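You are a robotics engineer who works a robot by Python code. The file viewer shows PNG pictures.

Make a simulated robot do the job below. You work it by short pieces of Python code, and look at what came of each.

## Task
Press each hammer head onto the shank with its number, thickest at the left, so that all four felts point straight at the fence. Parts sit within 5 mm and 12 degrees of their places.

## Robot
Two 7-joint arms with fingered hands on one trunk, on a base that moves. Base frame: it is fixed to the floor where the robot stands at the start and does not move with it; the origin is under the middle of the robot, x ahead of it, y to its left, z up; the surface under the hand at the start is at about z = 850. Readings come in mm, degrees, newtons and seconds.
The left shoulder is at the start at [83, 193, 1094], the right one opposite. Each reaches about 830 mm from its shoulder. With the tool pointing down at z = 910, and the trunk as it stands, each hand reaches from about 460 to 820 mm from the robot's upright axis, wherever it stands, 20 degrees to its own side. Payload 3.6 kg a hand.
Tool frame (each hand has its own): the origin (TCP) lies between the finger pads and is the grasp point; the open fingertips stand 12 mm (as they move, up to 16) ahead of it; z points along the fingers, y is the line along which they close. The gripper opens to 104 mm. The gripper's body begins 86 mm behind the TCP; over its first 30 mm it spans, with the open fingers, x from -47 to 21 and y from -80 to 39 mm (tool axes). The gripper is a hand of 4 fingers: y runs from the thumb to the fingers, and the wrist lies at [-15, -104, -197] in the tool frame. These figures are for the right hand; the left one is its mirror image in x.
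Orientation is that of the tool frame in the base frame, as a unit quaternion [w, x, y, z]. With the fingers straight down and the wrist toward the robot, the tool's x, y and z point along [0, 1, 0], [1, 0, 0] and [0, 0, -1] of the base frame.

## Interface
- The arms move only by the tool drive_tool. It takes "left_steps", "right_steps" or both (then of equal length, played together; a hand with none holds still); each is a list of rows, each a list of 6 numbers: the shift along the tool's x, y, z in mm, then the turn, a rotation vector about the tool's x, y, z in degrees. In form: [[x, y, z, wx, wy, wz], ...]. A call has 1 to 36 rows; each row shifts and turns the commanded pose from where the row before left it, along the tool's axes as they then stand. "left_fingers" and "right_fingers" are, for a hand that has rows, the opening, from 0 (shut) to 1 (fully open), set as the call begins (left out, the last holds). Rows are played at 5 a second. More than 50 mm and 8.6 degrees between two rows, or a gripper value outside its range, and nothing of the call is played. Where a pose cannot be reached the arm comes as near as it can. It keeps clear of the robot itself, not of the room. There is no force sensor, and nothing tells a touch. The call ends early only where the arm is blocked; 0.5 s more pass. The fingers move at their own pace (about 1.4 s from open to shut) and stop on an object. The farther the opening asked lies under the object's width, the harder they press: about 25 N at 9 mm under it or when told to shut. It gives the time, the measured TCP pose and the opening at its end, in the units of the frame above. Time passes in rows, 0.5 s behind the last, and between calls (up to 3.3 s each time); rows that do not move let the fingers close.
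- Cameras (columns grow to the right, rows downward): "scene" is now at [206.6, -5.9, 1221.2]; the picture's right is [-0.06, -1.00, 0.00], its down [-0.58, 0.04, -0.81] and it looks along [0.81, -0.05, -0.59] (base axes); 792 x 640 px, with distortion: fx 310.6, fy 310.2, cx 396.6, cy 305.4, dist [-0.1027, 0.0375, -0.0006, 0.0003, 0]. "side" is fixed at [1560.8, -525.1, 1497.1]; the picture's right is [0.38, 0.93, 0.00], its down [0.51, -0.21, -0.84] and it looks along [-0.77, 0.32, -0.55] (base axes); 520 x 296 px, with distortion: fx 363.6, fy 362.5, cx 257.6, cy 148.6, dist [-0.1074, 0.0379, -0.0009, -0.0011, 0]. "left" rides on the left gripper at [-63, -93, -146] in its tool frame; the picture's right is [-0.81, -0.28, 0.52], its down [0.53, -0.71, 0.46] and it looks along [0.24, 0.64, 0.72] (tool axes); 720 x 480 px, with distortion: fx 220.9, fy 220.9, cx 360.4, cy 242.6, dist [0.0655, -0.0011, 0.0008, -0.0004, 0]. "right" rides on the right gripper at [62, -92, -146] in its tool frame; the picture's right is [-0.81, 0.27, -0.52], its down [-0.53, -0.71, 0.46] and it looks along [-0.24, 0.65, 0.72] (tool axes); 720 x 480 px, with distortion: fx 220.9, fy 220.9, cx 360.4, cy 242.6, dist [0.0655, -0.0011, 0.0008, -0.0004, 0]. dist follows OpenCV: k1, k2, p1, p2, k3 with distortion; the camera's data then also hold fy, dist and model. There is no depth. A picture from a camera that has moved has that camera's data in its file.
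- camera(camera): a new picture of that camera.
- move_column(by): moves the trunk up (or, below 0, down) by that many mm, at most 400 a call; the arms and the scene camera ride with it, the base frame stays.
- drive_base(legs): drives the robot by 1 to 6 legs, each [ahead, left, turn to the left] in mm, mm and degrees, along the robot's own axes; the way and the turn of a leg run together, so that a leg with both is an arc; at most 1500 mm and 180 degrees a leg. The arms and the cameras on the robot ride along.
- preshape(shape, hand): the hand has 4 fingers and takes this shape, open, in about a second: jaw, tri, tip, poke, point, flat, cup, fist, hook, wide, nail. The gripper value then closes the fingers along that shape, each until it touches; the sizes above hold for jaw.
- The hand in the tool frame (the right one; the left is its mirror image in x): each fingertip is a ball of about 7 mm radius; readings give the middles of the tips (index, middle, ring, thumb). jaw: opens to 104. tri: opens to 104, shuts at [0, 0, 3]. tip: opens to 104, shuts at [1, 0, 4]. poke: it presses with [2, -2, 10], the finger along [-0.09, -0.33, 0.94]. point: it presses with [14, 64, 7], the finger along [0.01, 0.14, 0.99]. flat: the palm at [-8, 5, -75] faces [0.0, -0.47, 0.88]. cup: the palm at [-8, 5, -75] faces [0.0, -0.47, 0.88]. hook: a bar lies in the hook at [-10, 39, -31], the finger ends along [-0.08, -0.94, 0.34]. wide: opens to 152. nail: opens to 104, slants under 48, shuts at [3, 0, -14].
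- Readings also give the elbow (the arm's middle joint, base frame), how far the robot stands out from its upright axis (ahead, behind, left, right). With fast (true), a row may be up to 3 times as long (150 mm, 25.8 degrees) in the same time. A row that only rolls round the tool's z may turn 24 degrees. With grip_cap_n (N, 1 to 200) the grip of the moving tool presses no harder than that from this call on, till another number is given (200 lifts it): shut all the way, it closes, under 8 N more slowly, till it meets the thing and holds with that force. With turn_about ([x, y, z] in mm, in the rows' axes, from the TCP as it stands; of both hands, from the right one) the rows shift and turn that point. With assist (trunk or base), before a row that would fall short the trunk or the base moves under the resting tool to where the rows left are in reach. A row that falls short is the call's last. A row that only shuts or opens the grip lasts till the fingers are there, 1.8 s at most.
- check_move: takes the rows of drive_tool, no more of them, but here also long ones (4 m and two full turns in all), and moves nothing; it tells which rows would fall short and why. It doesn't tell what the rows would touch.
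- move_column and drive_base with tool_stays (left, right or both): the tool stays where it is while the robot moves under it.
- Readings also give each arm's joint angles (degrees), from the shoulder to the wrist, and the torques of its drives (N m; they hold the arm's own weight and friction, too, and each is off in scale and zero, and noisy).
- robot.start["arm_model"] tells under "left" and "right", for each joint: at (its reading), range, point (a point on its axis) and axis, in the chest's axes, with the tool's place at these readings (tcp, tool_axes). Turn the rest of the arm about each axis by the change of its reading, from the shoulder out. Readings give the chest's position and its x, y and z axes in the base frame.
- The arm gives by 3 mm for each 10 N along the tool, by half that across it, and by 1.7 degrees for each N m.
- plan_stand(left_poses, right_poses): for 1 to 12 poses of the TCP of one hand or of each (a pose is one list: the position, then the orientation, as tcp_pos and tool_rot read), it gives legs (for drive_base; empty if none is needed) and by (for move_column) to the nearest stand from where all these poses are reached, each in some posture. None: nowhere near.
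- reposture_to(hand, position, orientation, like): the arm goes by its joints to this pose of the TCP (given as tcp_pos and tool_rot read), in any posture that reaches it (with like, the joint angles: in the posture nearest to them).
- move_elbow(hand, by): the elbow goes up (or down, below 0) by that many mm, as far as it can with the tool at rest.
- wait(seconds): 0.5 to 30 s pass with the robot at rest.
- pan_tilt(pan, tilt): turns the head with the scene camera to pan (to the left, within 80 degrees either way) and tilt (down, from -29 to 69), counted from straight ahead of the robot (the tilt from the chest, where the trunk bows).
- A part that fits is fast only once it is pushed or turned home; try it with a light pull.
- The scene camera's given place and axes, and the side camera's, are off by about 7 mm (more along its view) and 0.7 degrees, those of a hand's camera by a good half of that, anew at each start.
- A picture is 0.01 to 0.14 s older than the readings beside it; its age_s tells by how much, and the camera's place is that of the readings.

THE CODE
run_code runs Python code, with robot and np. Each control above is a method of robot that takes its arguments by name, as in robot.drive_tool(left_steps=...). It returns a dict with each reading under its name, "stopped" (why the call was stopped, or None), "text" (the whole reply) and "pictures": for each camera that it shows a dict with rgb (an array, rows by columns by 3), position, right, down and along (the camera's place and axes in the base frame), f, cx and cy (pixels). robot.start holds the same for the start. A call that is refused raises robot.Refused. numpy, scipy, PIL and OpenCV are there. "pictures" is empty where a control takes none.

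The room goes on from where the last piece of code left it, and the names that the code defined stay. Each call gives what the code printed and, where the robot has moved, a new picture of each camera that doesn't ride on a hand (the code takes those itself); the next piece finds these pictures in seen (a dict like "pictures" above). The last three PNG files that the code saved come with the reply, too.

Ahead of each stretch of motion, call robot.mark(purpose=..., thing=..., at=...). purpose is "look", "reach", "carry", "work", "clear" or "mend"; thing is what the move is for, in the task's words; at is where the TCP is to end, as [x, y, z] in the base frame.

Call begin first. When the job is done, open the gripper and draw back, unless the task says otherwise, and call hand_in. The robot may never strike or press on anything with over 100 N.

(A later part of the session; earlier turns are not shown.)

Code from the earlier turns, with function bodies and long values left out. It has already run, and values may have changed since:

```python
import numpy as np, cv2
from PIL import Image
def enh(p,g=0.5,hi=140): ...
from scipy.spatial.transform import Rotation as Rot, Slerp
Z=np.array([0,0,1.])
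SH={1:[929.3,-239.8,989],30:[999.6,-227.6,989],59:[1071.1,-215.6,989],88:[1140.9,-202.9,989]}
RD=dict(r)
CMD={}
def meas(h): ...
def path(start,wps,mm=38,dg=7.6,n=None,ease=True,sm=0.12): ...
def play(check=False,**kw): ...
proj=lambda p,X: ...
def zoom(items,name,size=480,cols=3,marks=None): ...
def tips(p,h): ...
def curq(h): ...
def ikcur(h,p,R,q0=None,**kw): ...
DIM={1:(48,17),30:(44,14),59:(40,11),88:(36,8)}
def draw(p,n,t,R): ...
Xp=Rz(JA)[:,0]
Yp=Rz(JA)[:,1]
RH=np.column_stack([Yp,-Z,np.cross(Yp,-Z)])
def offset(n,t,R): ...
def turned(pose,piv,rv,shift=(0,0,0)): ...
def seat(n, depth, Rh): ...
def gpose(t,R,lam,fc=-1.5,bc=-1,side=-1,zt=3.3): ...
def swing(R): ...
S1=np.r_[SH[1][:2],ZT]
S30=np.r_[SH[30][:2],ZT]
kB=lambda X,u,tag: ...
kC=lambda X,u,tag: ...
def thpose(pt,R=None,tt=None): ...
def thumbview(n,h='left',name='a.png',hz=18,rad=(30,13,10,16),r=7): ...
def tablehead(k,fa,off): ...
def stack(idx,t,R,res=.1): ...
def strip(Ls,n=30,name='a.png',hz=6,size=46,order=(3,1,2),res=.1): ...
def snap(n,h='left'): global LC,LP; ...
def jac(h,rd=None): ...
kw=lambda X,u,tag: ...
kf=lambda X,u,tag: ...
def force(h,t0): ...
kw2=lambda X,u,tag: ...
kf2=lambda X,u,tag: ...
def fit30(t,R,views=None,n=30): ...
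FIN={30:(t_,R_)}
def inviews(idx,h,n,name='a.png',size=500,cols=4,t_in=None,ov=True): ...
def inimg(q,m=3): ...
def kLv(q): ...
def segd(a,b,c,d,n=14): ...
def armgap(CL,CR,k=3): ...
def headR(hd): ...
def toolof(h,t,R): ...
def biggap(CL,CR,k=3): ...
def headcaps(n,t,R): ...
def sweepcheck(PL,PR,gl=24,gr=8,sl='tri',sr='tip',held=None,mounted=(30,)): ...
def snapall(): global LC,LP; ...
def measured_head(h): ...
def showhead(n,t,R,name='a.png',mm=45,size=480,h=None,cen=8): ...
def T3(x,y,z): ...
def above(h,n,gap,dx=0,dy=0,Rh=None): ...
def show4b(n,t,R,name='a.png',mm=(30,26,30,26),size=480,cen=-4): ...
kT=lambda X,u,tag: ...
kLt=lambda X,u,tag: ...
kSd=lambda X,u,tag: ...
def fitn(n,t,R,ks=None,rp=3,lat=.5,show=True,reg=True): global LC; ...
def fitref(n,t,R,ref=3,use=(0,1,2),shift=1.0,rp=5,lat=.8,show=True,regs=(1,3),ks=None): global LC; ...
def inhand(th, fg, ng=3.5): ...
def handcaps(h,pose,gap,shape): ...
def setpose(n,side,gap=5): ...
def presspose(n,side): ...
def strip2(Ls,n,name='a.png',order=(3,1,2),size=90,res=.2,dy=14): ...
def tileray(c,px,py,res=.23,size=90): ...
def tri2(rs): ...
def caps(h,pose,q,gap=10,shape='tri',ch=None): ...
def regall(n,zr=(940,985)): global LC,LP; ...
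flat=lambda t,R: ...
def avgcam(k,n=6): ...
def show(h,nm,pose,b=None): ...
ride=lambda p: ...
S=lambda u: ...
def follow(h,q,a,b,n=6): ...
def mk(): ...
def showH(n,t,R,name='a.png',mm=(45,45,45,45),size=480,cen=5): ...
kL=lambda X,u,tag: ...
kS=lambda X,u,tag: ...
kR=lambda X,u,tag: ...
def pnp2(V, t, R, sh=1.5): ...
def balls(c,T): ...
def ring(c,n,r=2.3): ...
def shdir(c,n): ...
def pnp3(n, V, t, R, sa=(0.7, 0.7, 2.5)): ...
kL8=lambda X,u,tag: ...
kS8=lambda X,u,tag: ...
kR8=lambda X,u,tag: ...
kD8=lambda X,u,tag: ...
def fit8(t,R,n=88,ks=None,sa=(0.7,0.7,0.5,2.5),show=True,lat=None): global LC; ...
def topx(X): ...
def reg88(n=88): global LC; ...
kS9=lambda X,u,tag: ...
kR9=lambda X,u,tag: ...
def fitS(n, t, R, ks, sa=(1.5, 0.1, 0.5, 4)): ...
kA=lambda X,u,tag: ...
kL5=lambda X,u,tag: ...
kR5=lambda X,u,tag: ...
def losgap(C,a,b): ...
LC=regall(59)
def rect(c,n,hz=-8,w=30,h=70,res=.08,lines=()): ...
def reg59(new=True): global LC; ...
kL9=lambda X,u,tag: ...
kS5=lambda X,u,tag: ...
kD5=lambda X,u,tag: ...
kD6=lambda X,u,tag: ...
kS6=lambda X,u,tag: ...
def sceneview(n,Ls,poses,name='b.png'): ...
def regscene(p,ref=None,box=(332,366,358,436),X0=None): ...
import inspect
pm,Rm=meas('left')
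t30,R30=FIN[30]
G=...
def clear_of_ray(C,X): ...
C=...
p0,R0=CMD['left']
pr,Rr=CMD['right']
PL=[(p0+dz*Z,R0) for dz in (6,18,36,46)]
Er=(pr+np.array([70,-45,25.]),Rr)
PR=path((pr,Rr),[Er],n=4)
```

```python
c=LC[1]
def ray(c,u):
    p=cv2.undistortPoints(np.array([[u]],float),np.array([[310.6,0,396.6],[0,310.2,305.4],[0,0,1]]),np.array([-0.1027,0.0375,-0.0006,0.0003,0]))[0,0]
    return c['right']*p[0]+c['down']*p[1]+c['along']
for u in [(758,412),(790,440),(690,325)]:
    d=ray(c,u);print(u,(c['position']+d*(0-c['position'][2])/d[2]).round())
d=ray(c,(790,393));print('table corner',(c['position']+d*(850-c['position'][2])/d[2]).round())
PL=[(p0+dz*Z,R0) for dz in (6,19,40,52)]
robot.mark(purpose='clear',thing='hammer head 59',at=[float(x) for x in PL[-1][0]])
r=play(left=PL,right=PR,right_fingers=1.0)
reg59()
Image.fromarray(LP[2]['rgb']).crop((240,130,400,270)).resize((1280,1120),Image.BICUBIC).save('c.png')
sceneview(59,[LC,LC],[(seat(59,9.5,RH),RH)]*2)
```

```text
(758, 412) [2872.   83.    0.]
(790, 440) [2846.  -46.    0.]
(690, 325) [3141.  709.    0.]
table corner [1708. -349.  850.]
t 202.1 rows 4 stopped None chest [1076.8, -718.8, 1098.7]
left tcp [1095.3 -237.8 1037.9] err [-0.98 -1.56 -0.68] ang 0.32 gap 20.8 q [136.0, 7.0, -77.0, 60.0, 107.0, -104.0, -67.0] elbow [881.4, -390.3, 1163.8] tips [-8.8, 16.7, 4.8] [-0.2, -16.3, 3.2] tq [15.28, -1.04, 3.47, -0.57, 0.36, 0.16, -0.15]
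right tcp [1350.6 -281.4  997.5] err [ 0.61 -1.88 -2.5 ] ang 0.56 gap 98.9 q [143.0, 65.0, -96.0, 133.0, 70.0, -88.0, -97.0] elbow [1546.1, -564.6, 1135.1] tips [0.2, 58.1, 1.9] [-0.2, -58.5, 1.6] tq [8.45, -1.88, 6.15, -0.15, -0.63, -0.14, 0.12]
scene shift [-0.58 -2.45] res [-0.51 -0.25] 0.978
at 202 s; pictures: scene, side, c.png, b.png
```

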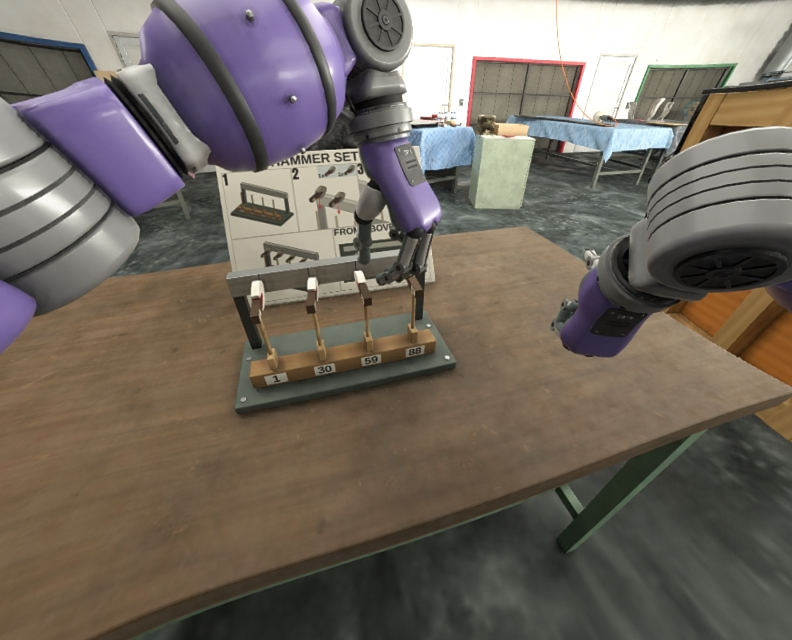

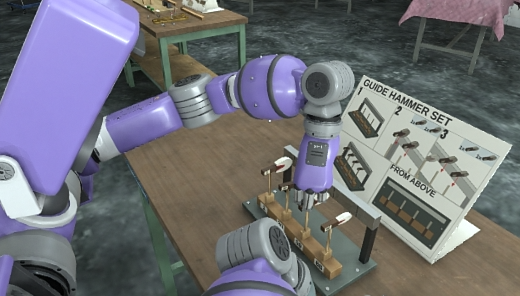

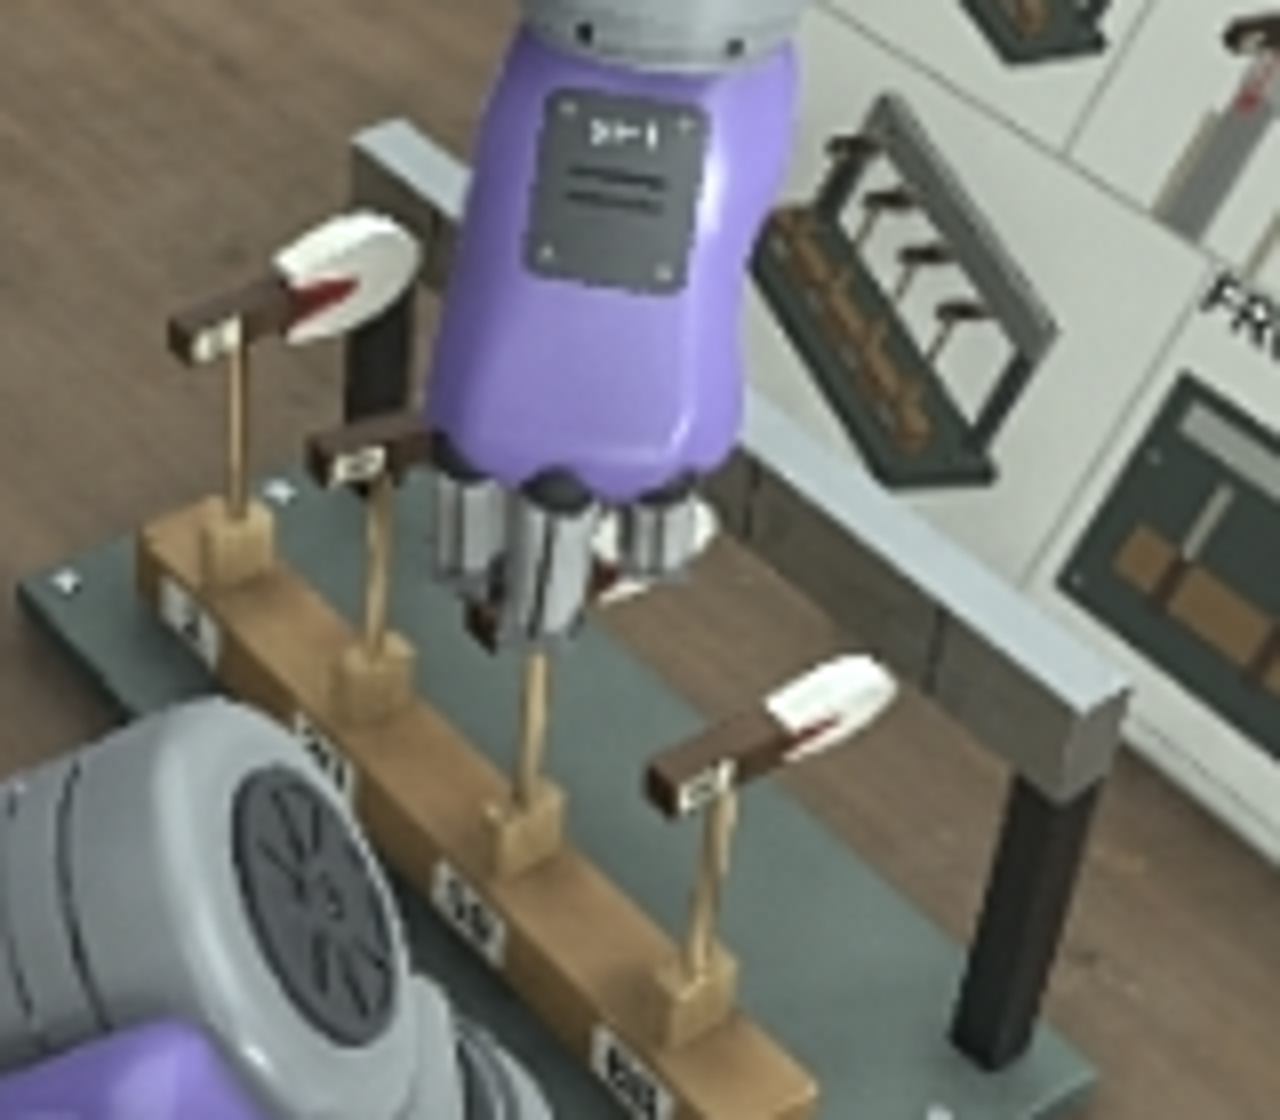

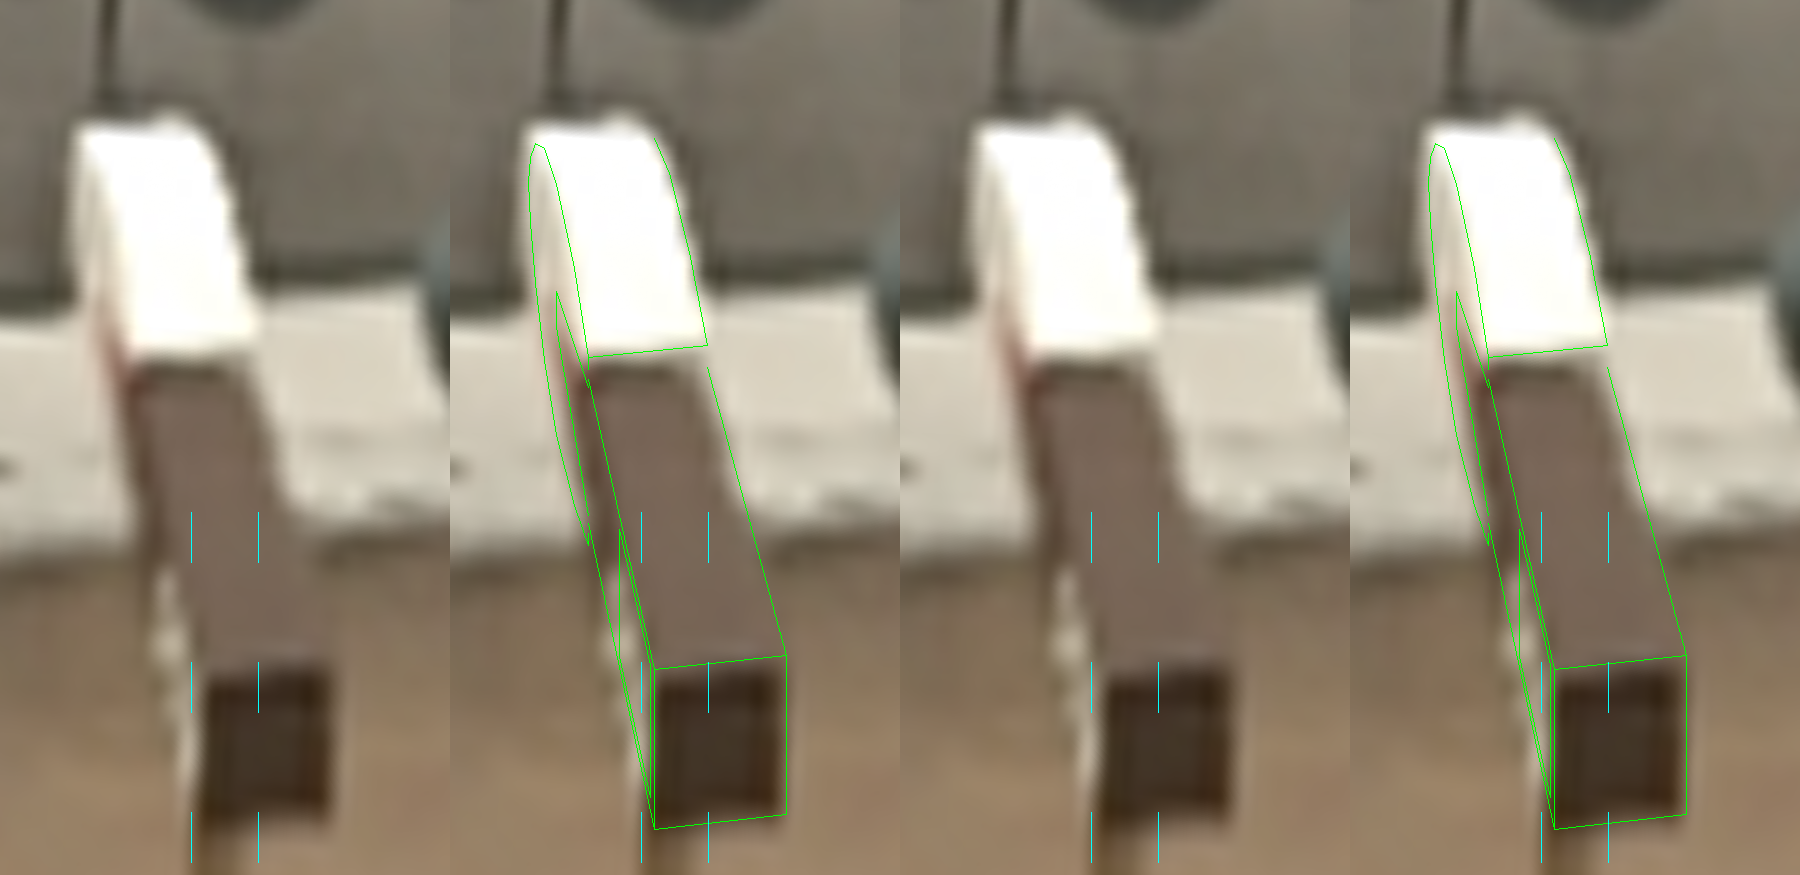

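```python
FIN[59]=(seat(59,9.5,RH),RH)
G30=gpose(t30,R30,3,fc=-2.0,bc=-1.5,side=-1,zt=3.6)
A30=(G30[0]+24*Z,G30[1])
st=CMD['left']
mid=((st[0]+A30[0])/2+[0,0,12],Slerp([0,1],Rot.from_matrix([st[1],A30[1]]))(.6).as_matrix())
PL=path(st,[mid,A30])
q=curq('left');env={}
for n in SH: env.update({'%d%s'%(n,k):v for k,v in headcaps(n,*FIN[n]).items()})
env['fence']=(S1+84*Yp-45*Xp-4*Z,S1+84*Yp+255*Xp-4*Z,17)
for a in PL:
    q,e,m,_=ikcur('left',*a,q,it=20);print(a[0].round(),np.round(q),round(m),armgap(caps('left',a,q,26,'tri'),env,2))
play(check=True,left=PL)
```

```text
[1091. -236. 1039.] [ 138.    9.  -80.   60.  111. -101.  -66.] 14 [(31, 'f0c', '59wood'), (34, 'f1c', '59wood')]
[1080. -236. 1039.] [136.  13. -78.  63. 111. -99. -60.] 16 [(29, 'f0c', '59wood'), (31, 'f1c', '59wood')]
[1070. -236. 1040.] [135.  17. -75.  66. 111. -97. -55.] 18 [(29, 'f0c', '59wood'), (29, 'f1c', '59wood')]
[1059. -235. 1040.] [132.  21. -73.  69. 111. -95. -50.] 20 [(30, 'f1c', '59wood'), (31, 'f0c', '59wood')]
[1047. -235. 1037.] [130.  25. -70.  73. 110. -92. -45.] 23 [(29, 'f1c', '59wood'), (31, 'f1c', '59feltU')]
[1032. -234. 1029.] [126.  30. -67.  77. 110. -90. -40.] 25 [(23, 'thumb', '30feltU'), (25, 'thumb', '30wood')]
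[1016. -234. 1021.] [123.  34. -64.  81. 109. -87. -35.] 28 [(18, 'thumb', '30wood'), (19, 'thumb', '30feltU')]
[1009. -234. 1018.] [121.  36. -62.  83. 108. -85. -33.] 30 [(16, 'f1c', '30feltU'), (18, 'f0c', '30wood')]
every row is in reach
left fingertips at the last pose, as now bent (base frame): [[1026.0, -242.0, 1013.0], [1025.0, -225.0, 1013.0], [998.0, -209.0, 1072.0], [991.0, -236.0, 1014.0]]
at 202 s; pictures: scene, side
```

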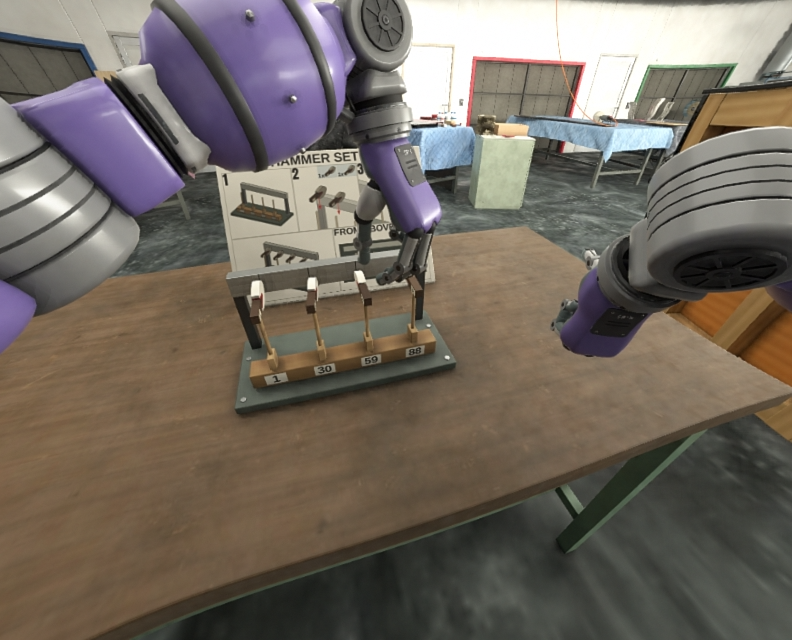

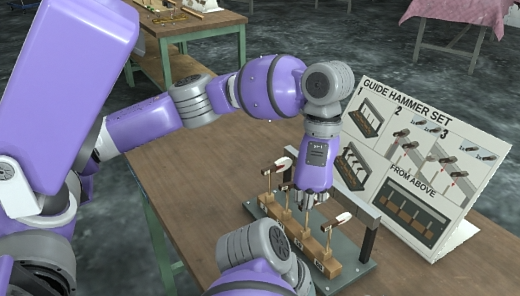

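```python
PL2=PL[:-1]+[(A30[0]+[1,0,-3],A30[1]),(G30[0]+8*Z,G30[1]),G30]
q=curq('left')
for a in PL2[-4:]:
    q,e,m,_=ikcur('left',*a,q,it=20);print(a[0].round(),np.round(q),round(m),armgap(caps('left',a,q,27,'tri'),env,2))
robot.mark(purpose='mend',thing='hammer head 30',at=[float(x) for x in G30[0]])
r=play(left=PL2,left_fingers=0.26)
reg59()
print(tips(LP[0],'left'))
Image.fromarray(LP[0]['rgb']).resize((1440,960),Image.BICUBIC).save('a.png')
show4b(30,t30,R30,mm=(40,40,40,40),cen=3)
```

```text
[1016. -234. 1021.] [124.  35. -66.  81. 110. -86. -36.] 29 [(18, 'thumb', '30wood'), (19, 'thumb', '30feltU')]
[1010. -234. 1015.] [121.  36. -63.  83. 108. -85. -34.] 30 [(15, 'f1c', '30feltU'), (16, 'thumb', '30wood')]
[1009. -234. 1002.] [119.  37. -62.  84. 107. -84. -34.] 31 [(8, 'thumb', '30wood'), (9, 'f0c', '30wood')]
[1009. -234.  994.] [118.  37. -62.  84. 107. -84. -34.] 31 [(6, 'thumb', '30wood'), (7, 'f0c', '30wood')]
t 204.5 rows 10 stopped None chest [1076.2, -720.0, 1104.7]
left tcp [1008.5 -234.9  993.1] err [-0.61 -1.01 -0.66] ang 0.23 gap 28.1 q [120.0, 39.0, -68.0, 85.0, 110.0, -80.0, -36.0] elbow [719.8, -427.9, 1092.3] tips [-9.0, 19.8, 3.8] [-0.7, -20.5, 2.9] tq [13.38, -0.83, 4.55, -0.38, 0.55, 0.86, -0.12]
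scene shift [-0.23 -0.61] res [-0.4  -0.19] 0.986
[[1029.07 -242.25  989.91]
 [1028.56 -224.55  988.86]
 [ 998.42 -209.22 1047.89]
 [ 988.2  -237.44  989.84]]
at 205 s; pictures: scene, side, a.png
```

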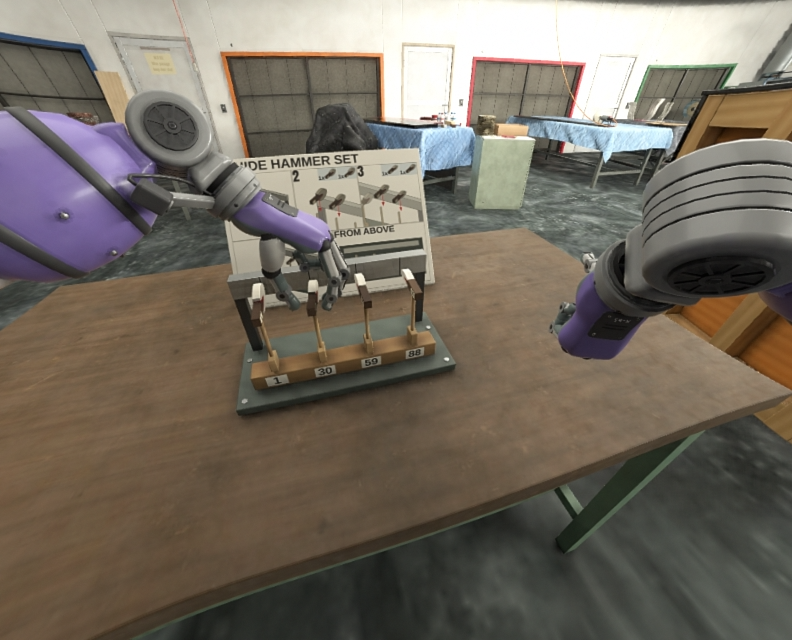

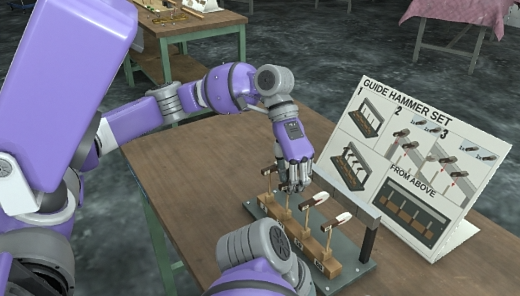

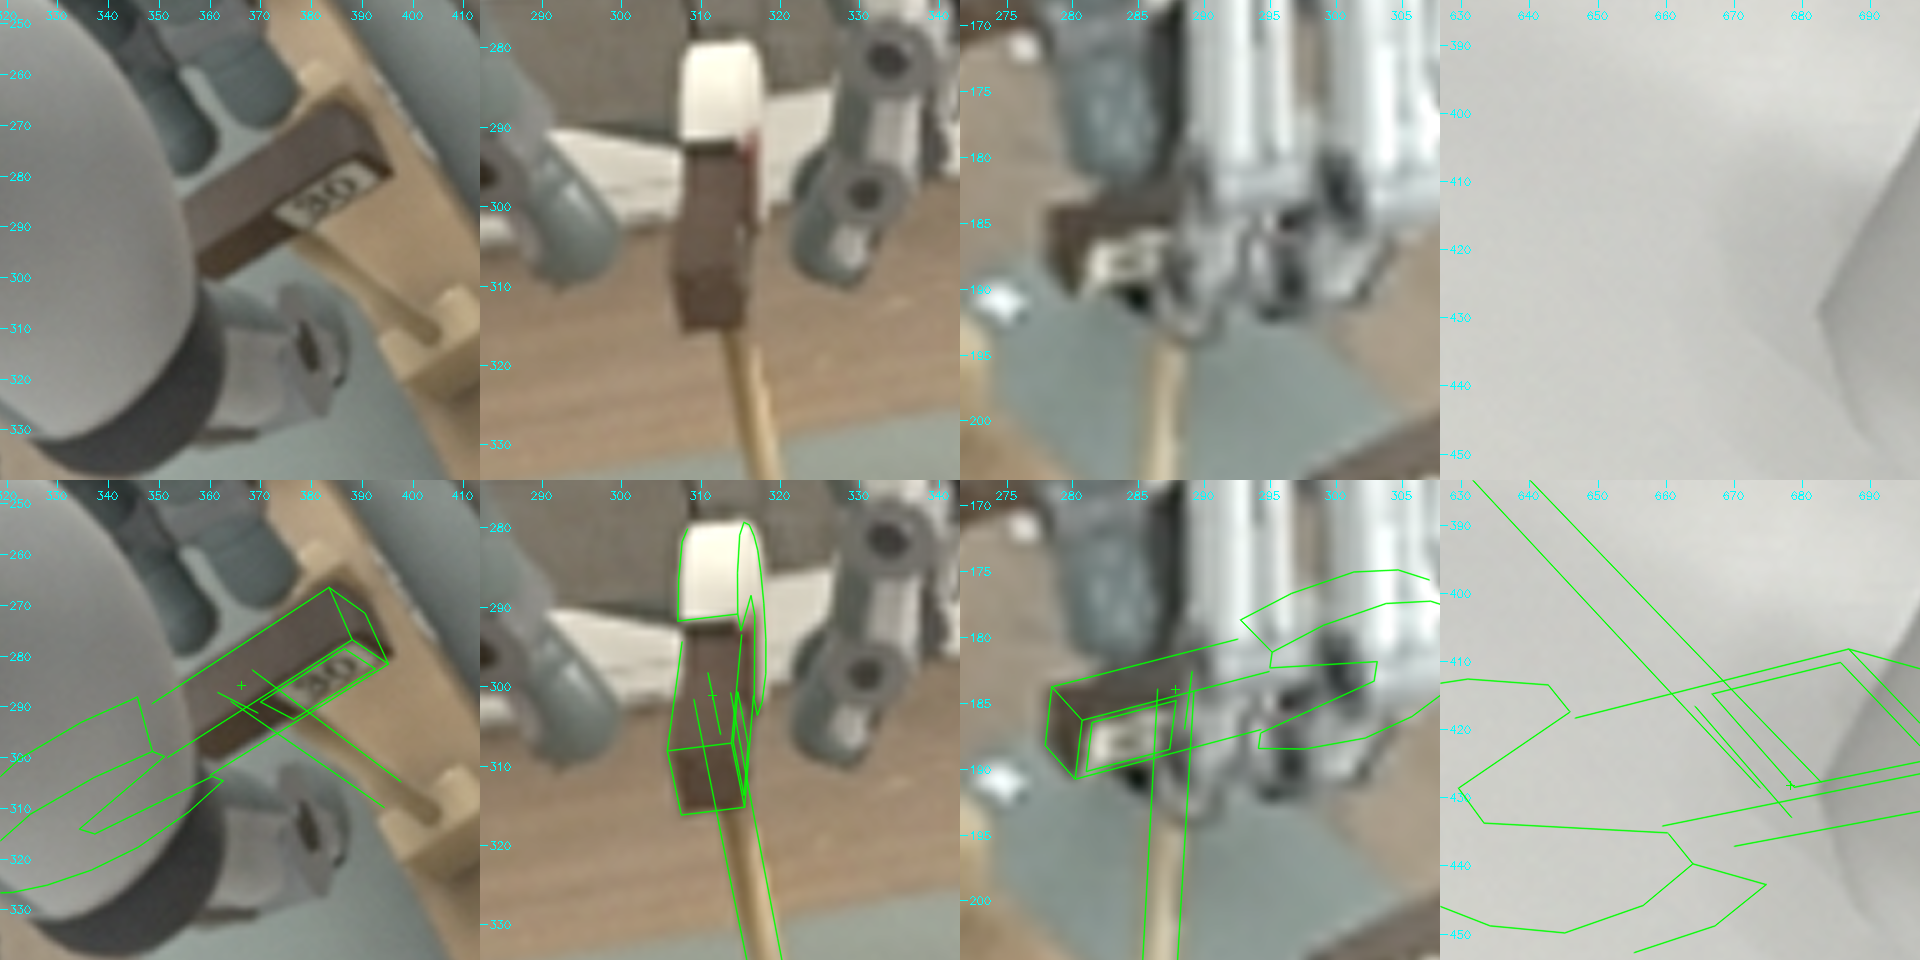

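```python
Tp=tips(LP[0],'left');print('tips in head frame',((Tp-t30)@R30).round(1))
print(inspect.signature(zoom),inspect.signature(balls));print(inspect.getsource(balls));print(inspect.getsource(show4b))
print(kw,kf,kA,kT)
```

```text
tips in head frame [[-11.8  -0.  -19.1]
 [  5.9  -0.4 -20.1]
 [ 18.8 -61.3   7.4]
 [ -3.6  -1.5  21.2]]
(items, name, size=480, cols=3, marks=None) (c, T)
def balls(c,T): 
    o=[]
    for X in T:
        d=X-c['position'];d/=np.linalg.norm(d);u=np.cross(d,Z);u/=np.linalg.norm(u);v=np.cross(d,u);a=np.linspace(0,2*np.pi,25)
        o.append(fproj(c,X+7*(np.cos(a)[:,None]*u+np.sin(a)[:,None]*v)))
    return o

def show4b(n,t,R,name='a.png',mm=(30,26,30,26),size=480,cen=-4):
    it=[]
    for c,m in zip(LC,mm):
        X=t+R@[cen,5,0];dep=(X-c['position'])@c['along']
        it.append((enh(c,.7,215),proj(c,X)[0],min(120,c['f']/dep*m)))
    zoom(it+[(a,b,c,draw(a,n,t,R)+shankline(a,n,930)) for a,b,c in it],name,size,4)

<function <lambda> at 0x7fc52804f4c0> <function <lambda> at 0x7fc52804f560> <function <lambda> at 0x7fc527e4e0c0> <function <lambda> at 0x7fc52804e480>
at 205 s; pictures: none, as the robot has not moved
```

```python
it=[]
for c,hw in ((LC[0],48),(LC[1],26)):
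    X=t30+R30@[-2,0,0];e=enh(c,.7,215)
    it.append((e,proj(c,X)[0],hw));it.append((e,proj(c,X)[0],hw,draw(e,30,t30,R30)+balls(c,Tp[[0,1,3]])))
zoom(it,'a.png',800,2)
```

```text
at 205 s; pictures: a.png
```

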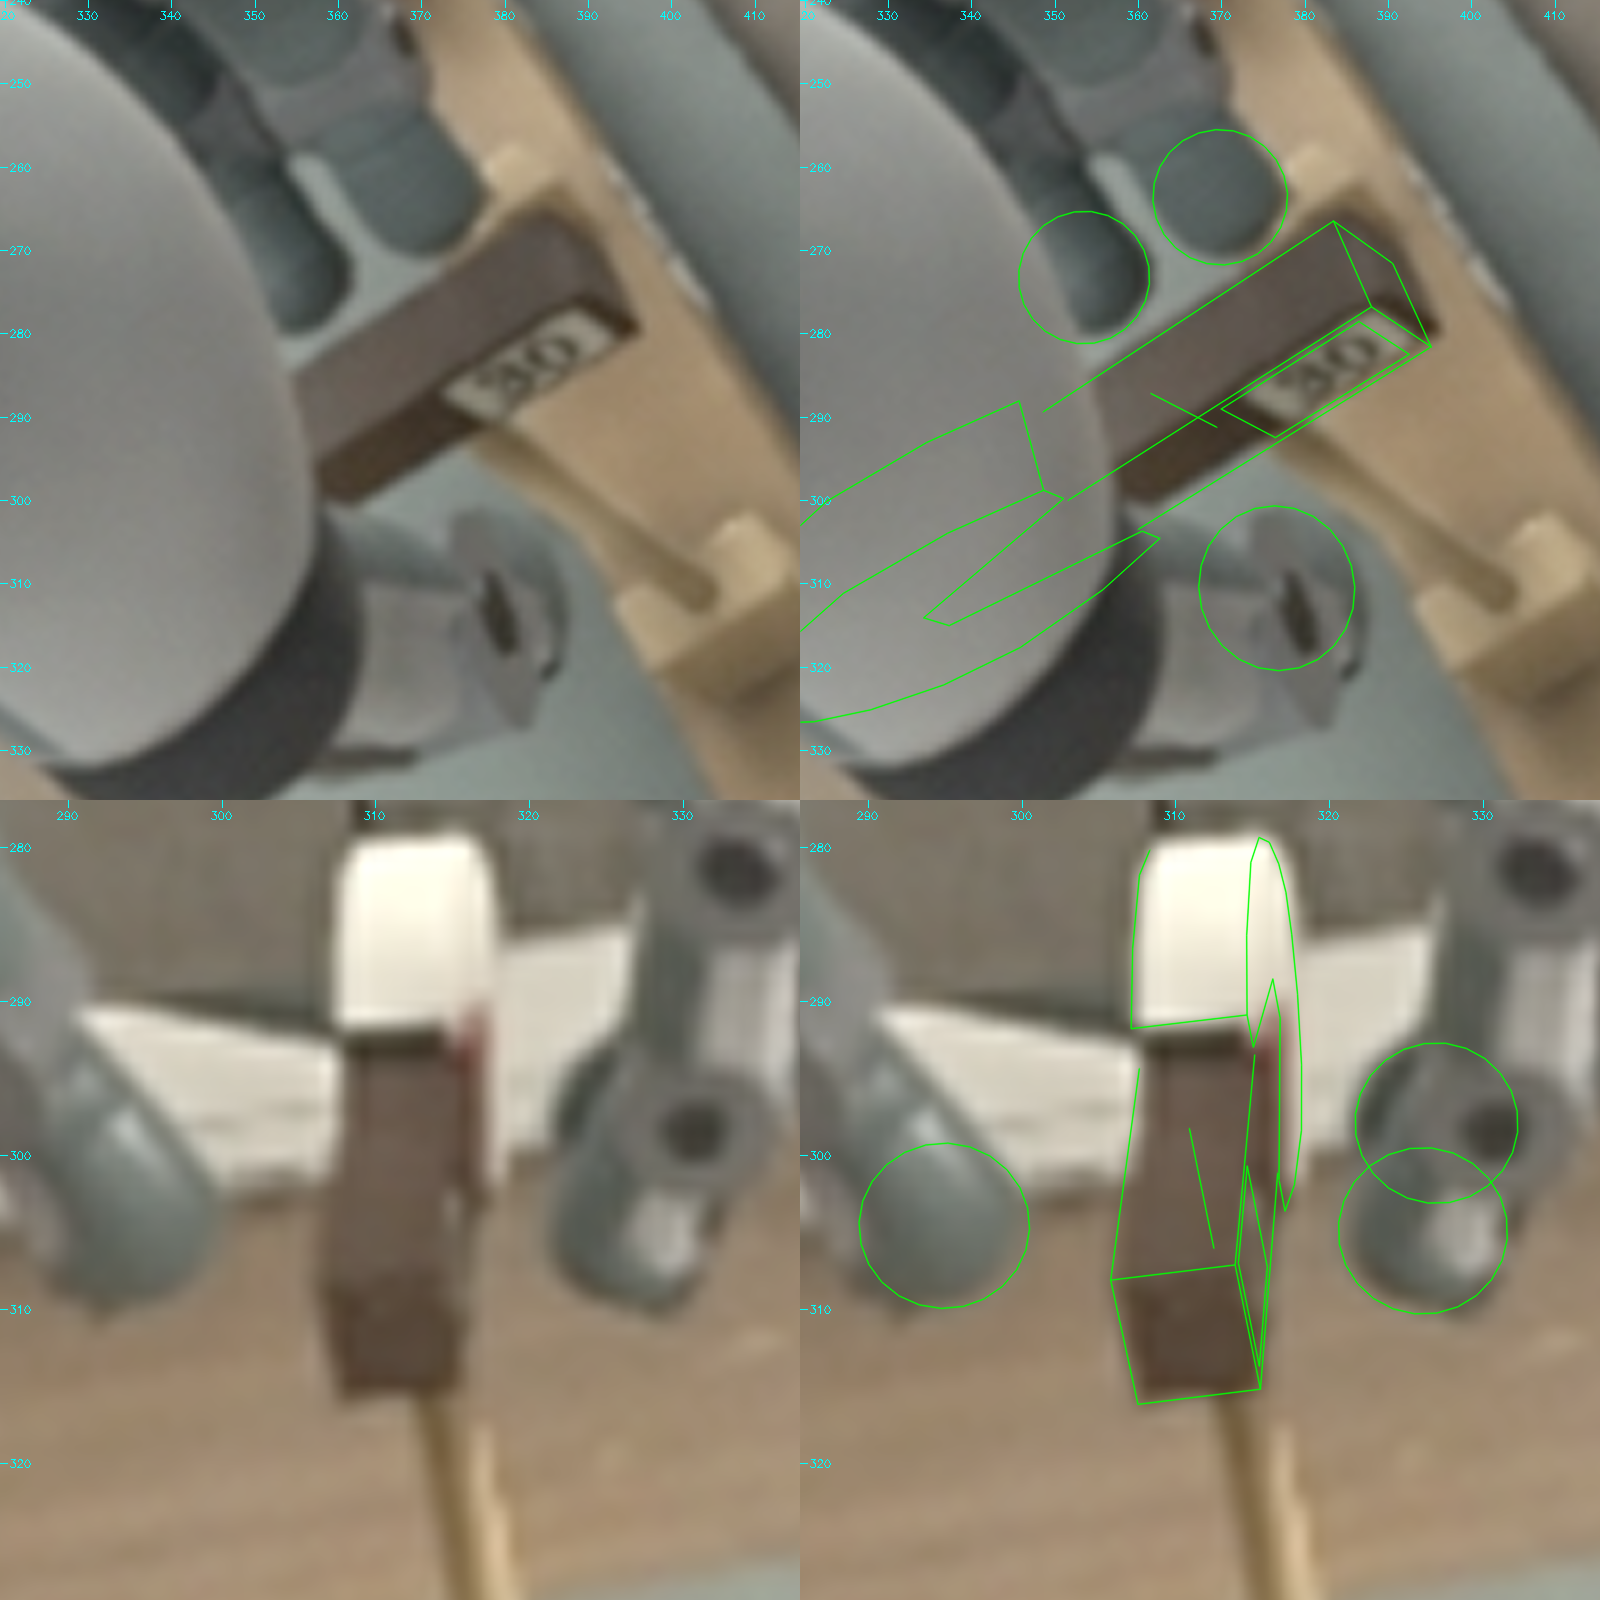

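```python
p,R=CMD['left'];t0L=np.array(RD['left_joint torques'])
P1=(p+1.3*R[:,1]+0.5*Yp,R)
robot.mark(purpose='mend',thing='hammer head 30',at=[float(x) for x in P1[0]])
r=play(left=[P1,P1],left_fingers=0.0,grip_cap_n=15)
reg59();Tp=tips(LP[0],'left');print('tips in head frame',((Tp-t30)@R30).round(1));print(force('left',t0L))
def ov(t,R,n=30):
    Tp=tips(LP[0],'left');it=[]
    for c,hw in ((LC[0],48),(LC[1],26),(LC[2],18)):
        X=t+R@[-2,0,0];e=enh(c,.7,215);it.append((e,proj(c,X)[0],hw))
    zoom(it+[(e,u,hw,draw(e,n,t,R)) for e,u,hw in it],'a.png',620,3)
ov(t30,R30)
```

```text
t 205.4 rows 2 stopped None chest [1076.4, -720.0, 1104.7]
left tcp [1009.3 -235.4  992.4] err [-1.01 -2.12 -1.39] ang 0.13 gap 12.2 q [120.0, 39.0, -68.0, 85.0, 110.0, -80.0, -35.0] elbow [719.8, -427.9, 1092.3] tips [-8.7, 12.0, 3.9] [0.4, -13.4, 3.5] tq [13.78, -0.32, 4.17, -0.28, 0.48, 0.45, -0.09]
scene shift [-0.47 -0.56] res [-0.34 -0.21] 0.983
tips in head frame [[-12.1   0.8 -12. ]
 [  4.4  -0.3 -11.6]
 [ 18.3 -60.5   6.8]
 [ -3.   -0.1  13.4]]
[ 1.8  0.9 -0.4]
at 206 s; pictures: scene, side, a.png
```

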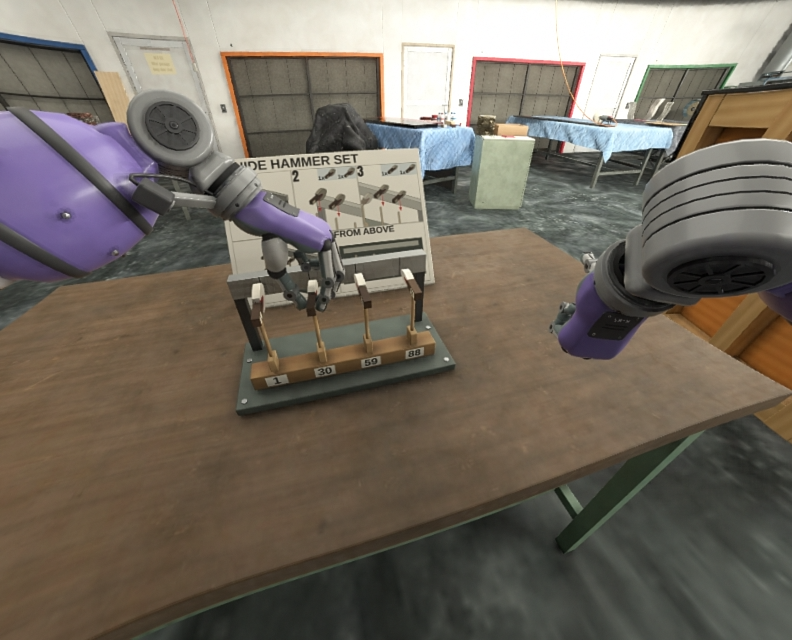

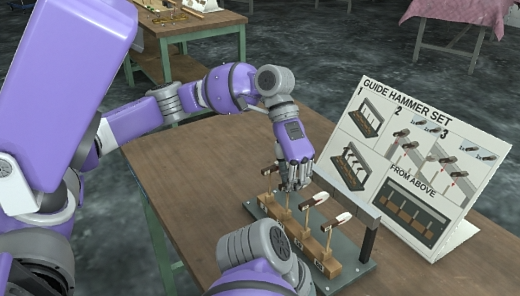

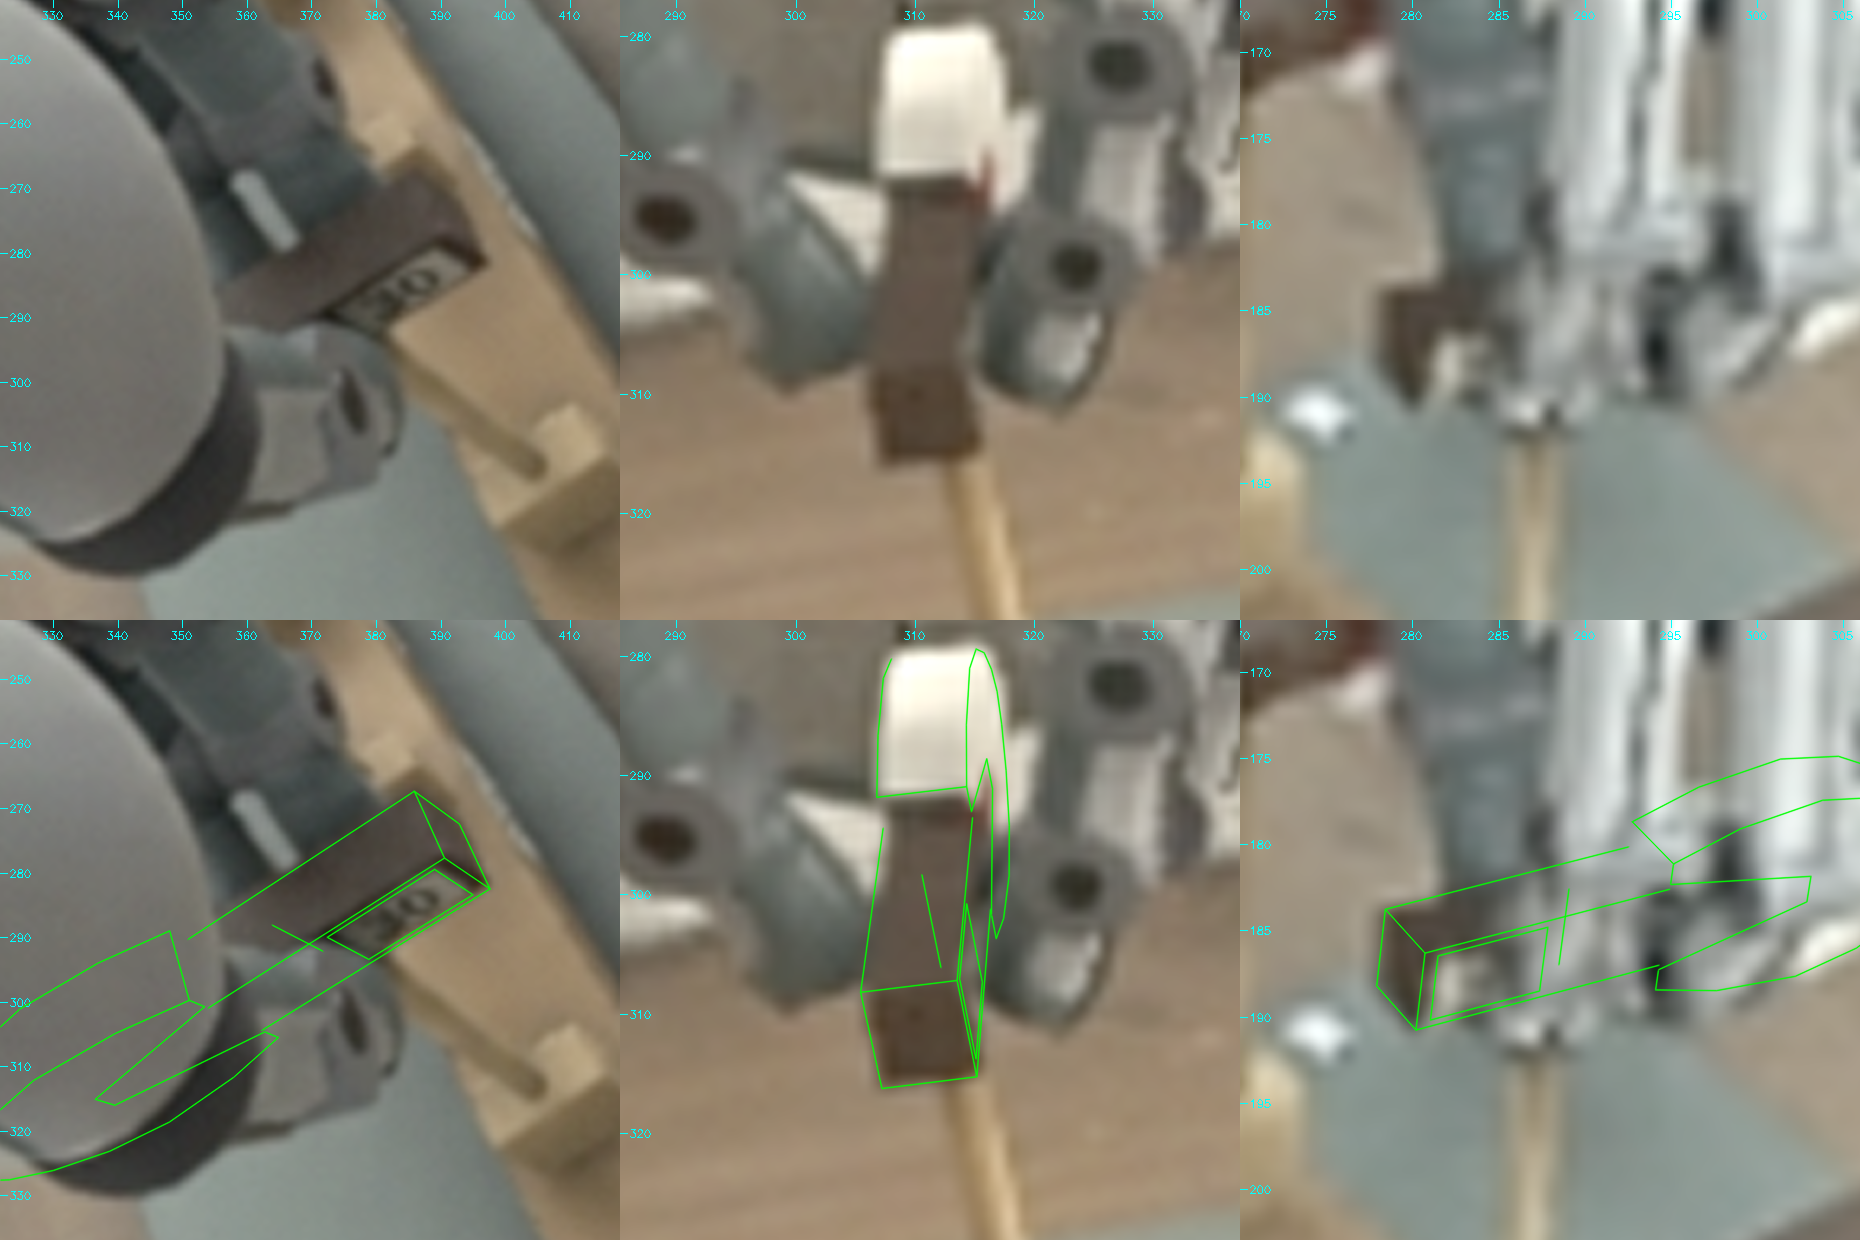

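```python
rv=np.degrees(Rot.from_matrix(RH@R30.T).as_rotvec());piv=S30-4.5*Z;st=CMD['left']
PL=[turned(st,piv,rv*u,(0,0,-2.5*u)) for u in (.2,.5,.8,1.0)]
robot.mark(purpose='mend',thing='hammer head 30',at=[float(x) for x in PL[-1][0]])
r=play(left=PL)
reg59();print(force('left',t0L))
ov(seat(30,9.5,RH),RH)
sceneview(30,[LC,LC],[FIN[30],(seat(30,9.5,RH),RH)])
```

```text
t 206.8 rows 4 stopped None chest [1076.2, -720.3, 1104.7]
left tcp [1008.6 -233.6  991.7] err [-1.77  0.11  0.33] ang 0.37 gap 7.0 q [121.0, 41.0, -69.0, 92.0, 104.0, -75.0, -28.0] elbow [707.8, -436.8, 1095.1] tips [-9.2, 10.1, 4.3] [-0.7, -9.7, 2.7] tq [12.03, -0.46, 4.08, -0.63, 0.17, 0.72, -0.18]
scene shift [-0.22 -0.54] res [-0.42 -0.07] 0.953
[ 0.2 -1.   2.4]
at 207 s; pictures: scene, side, a.png, b.png
```

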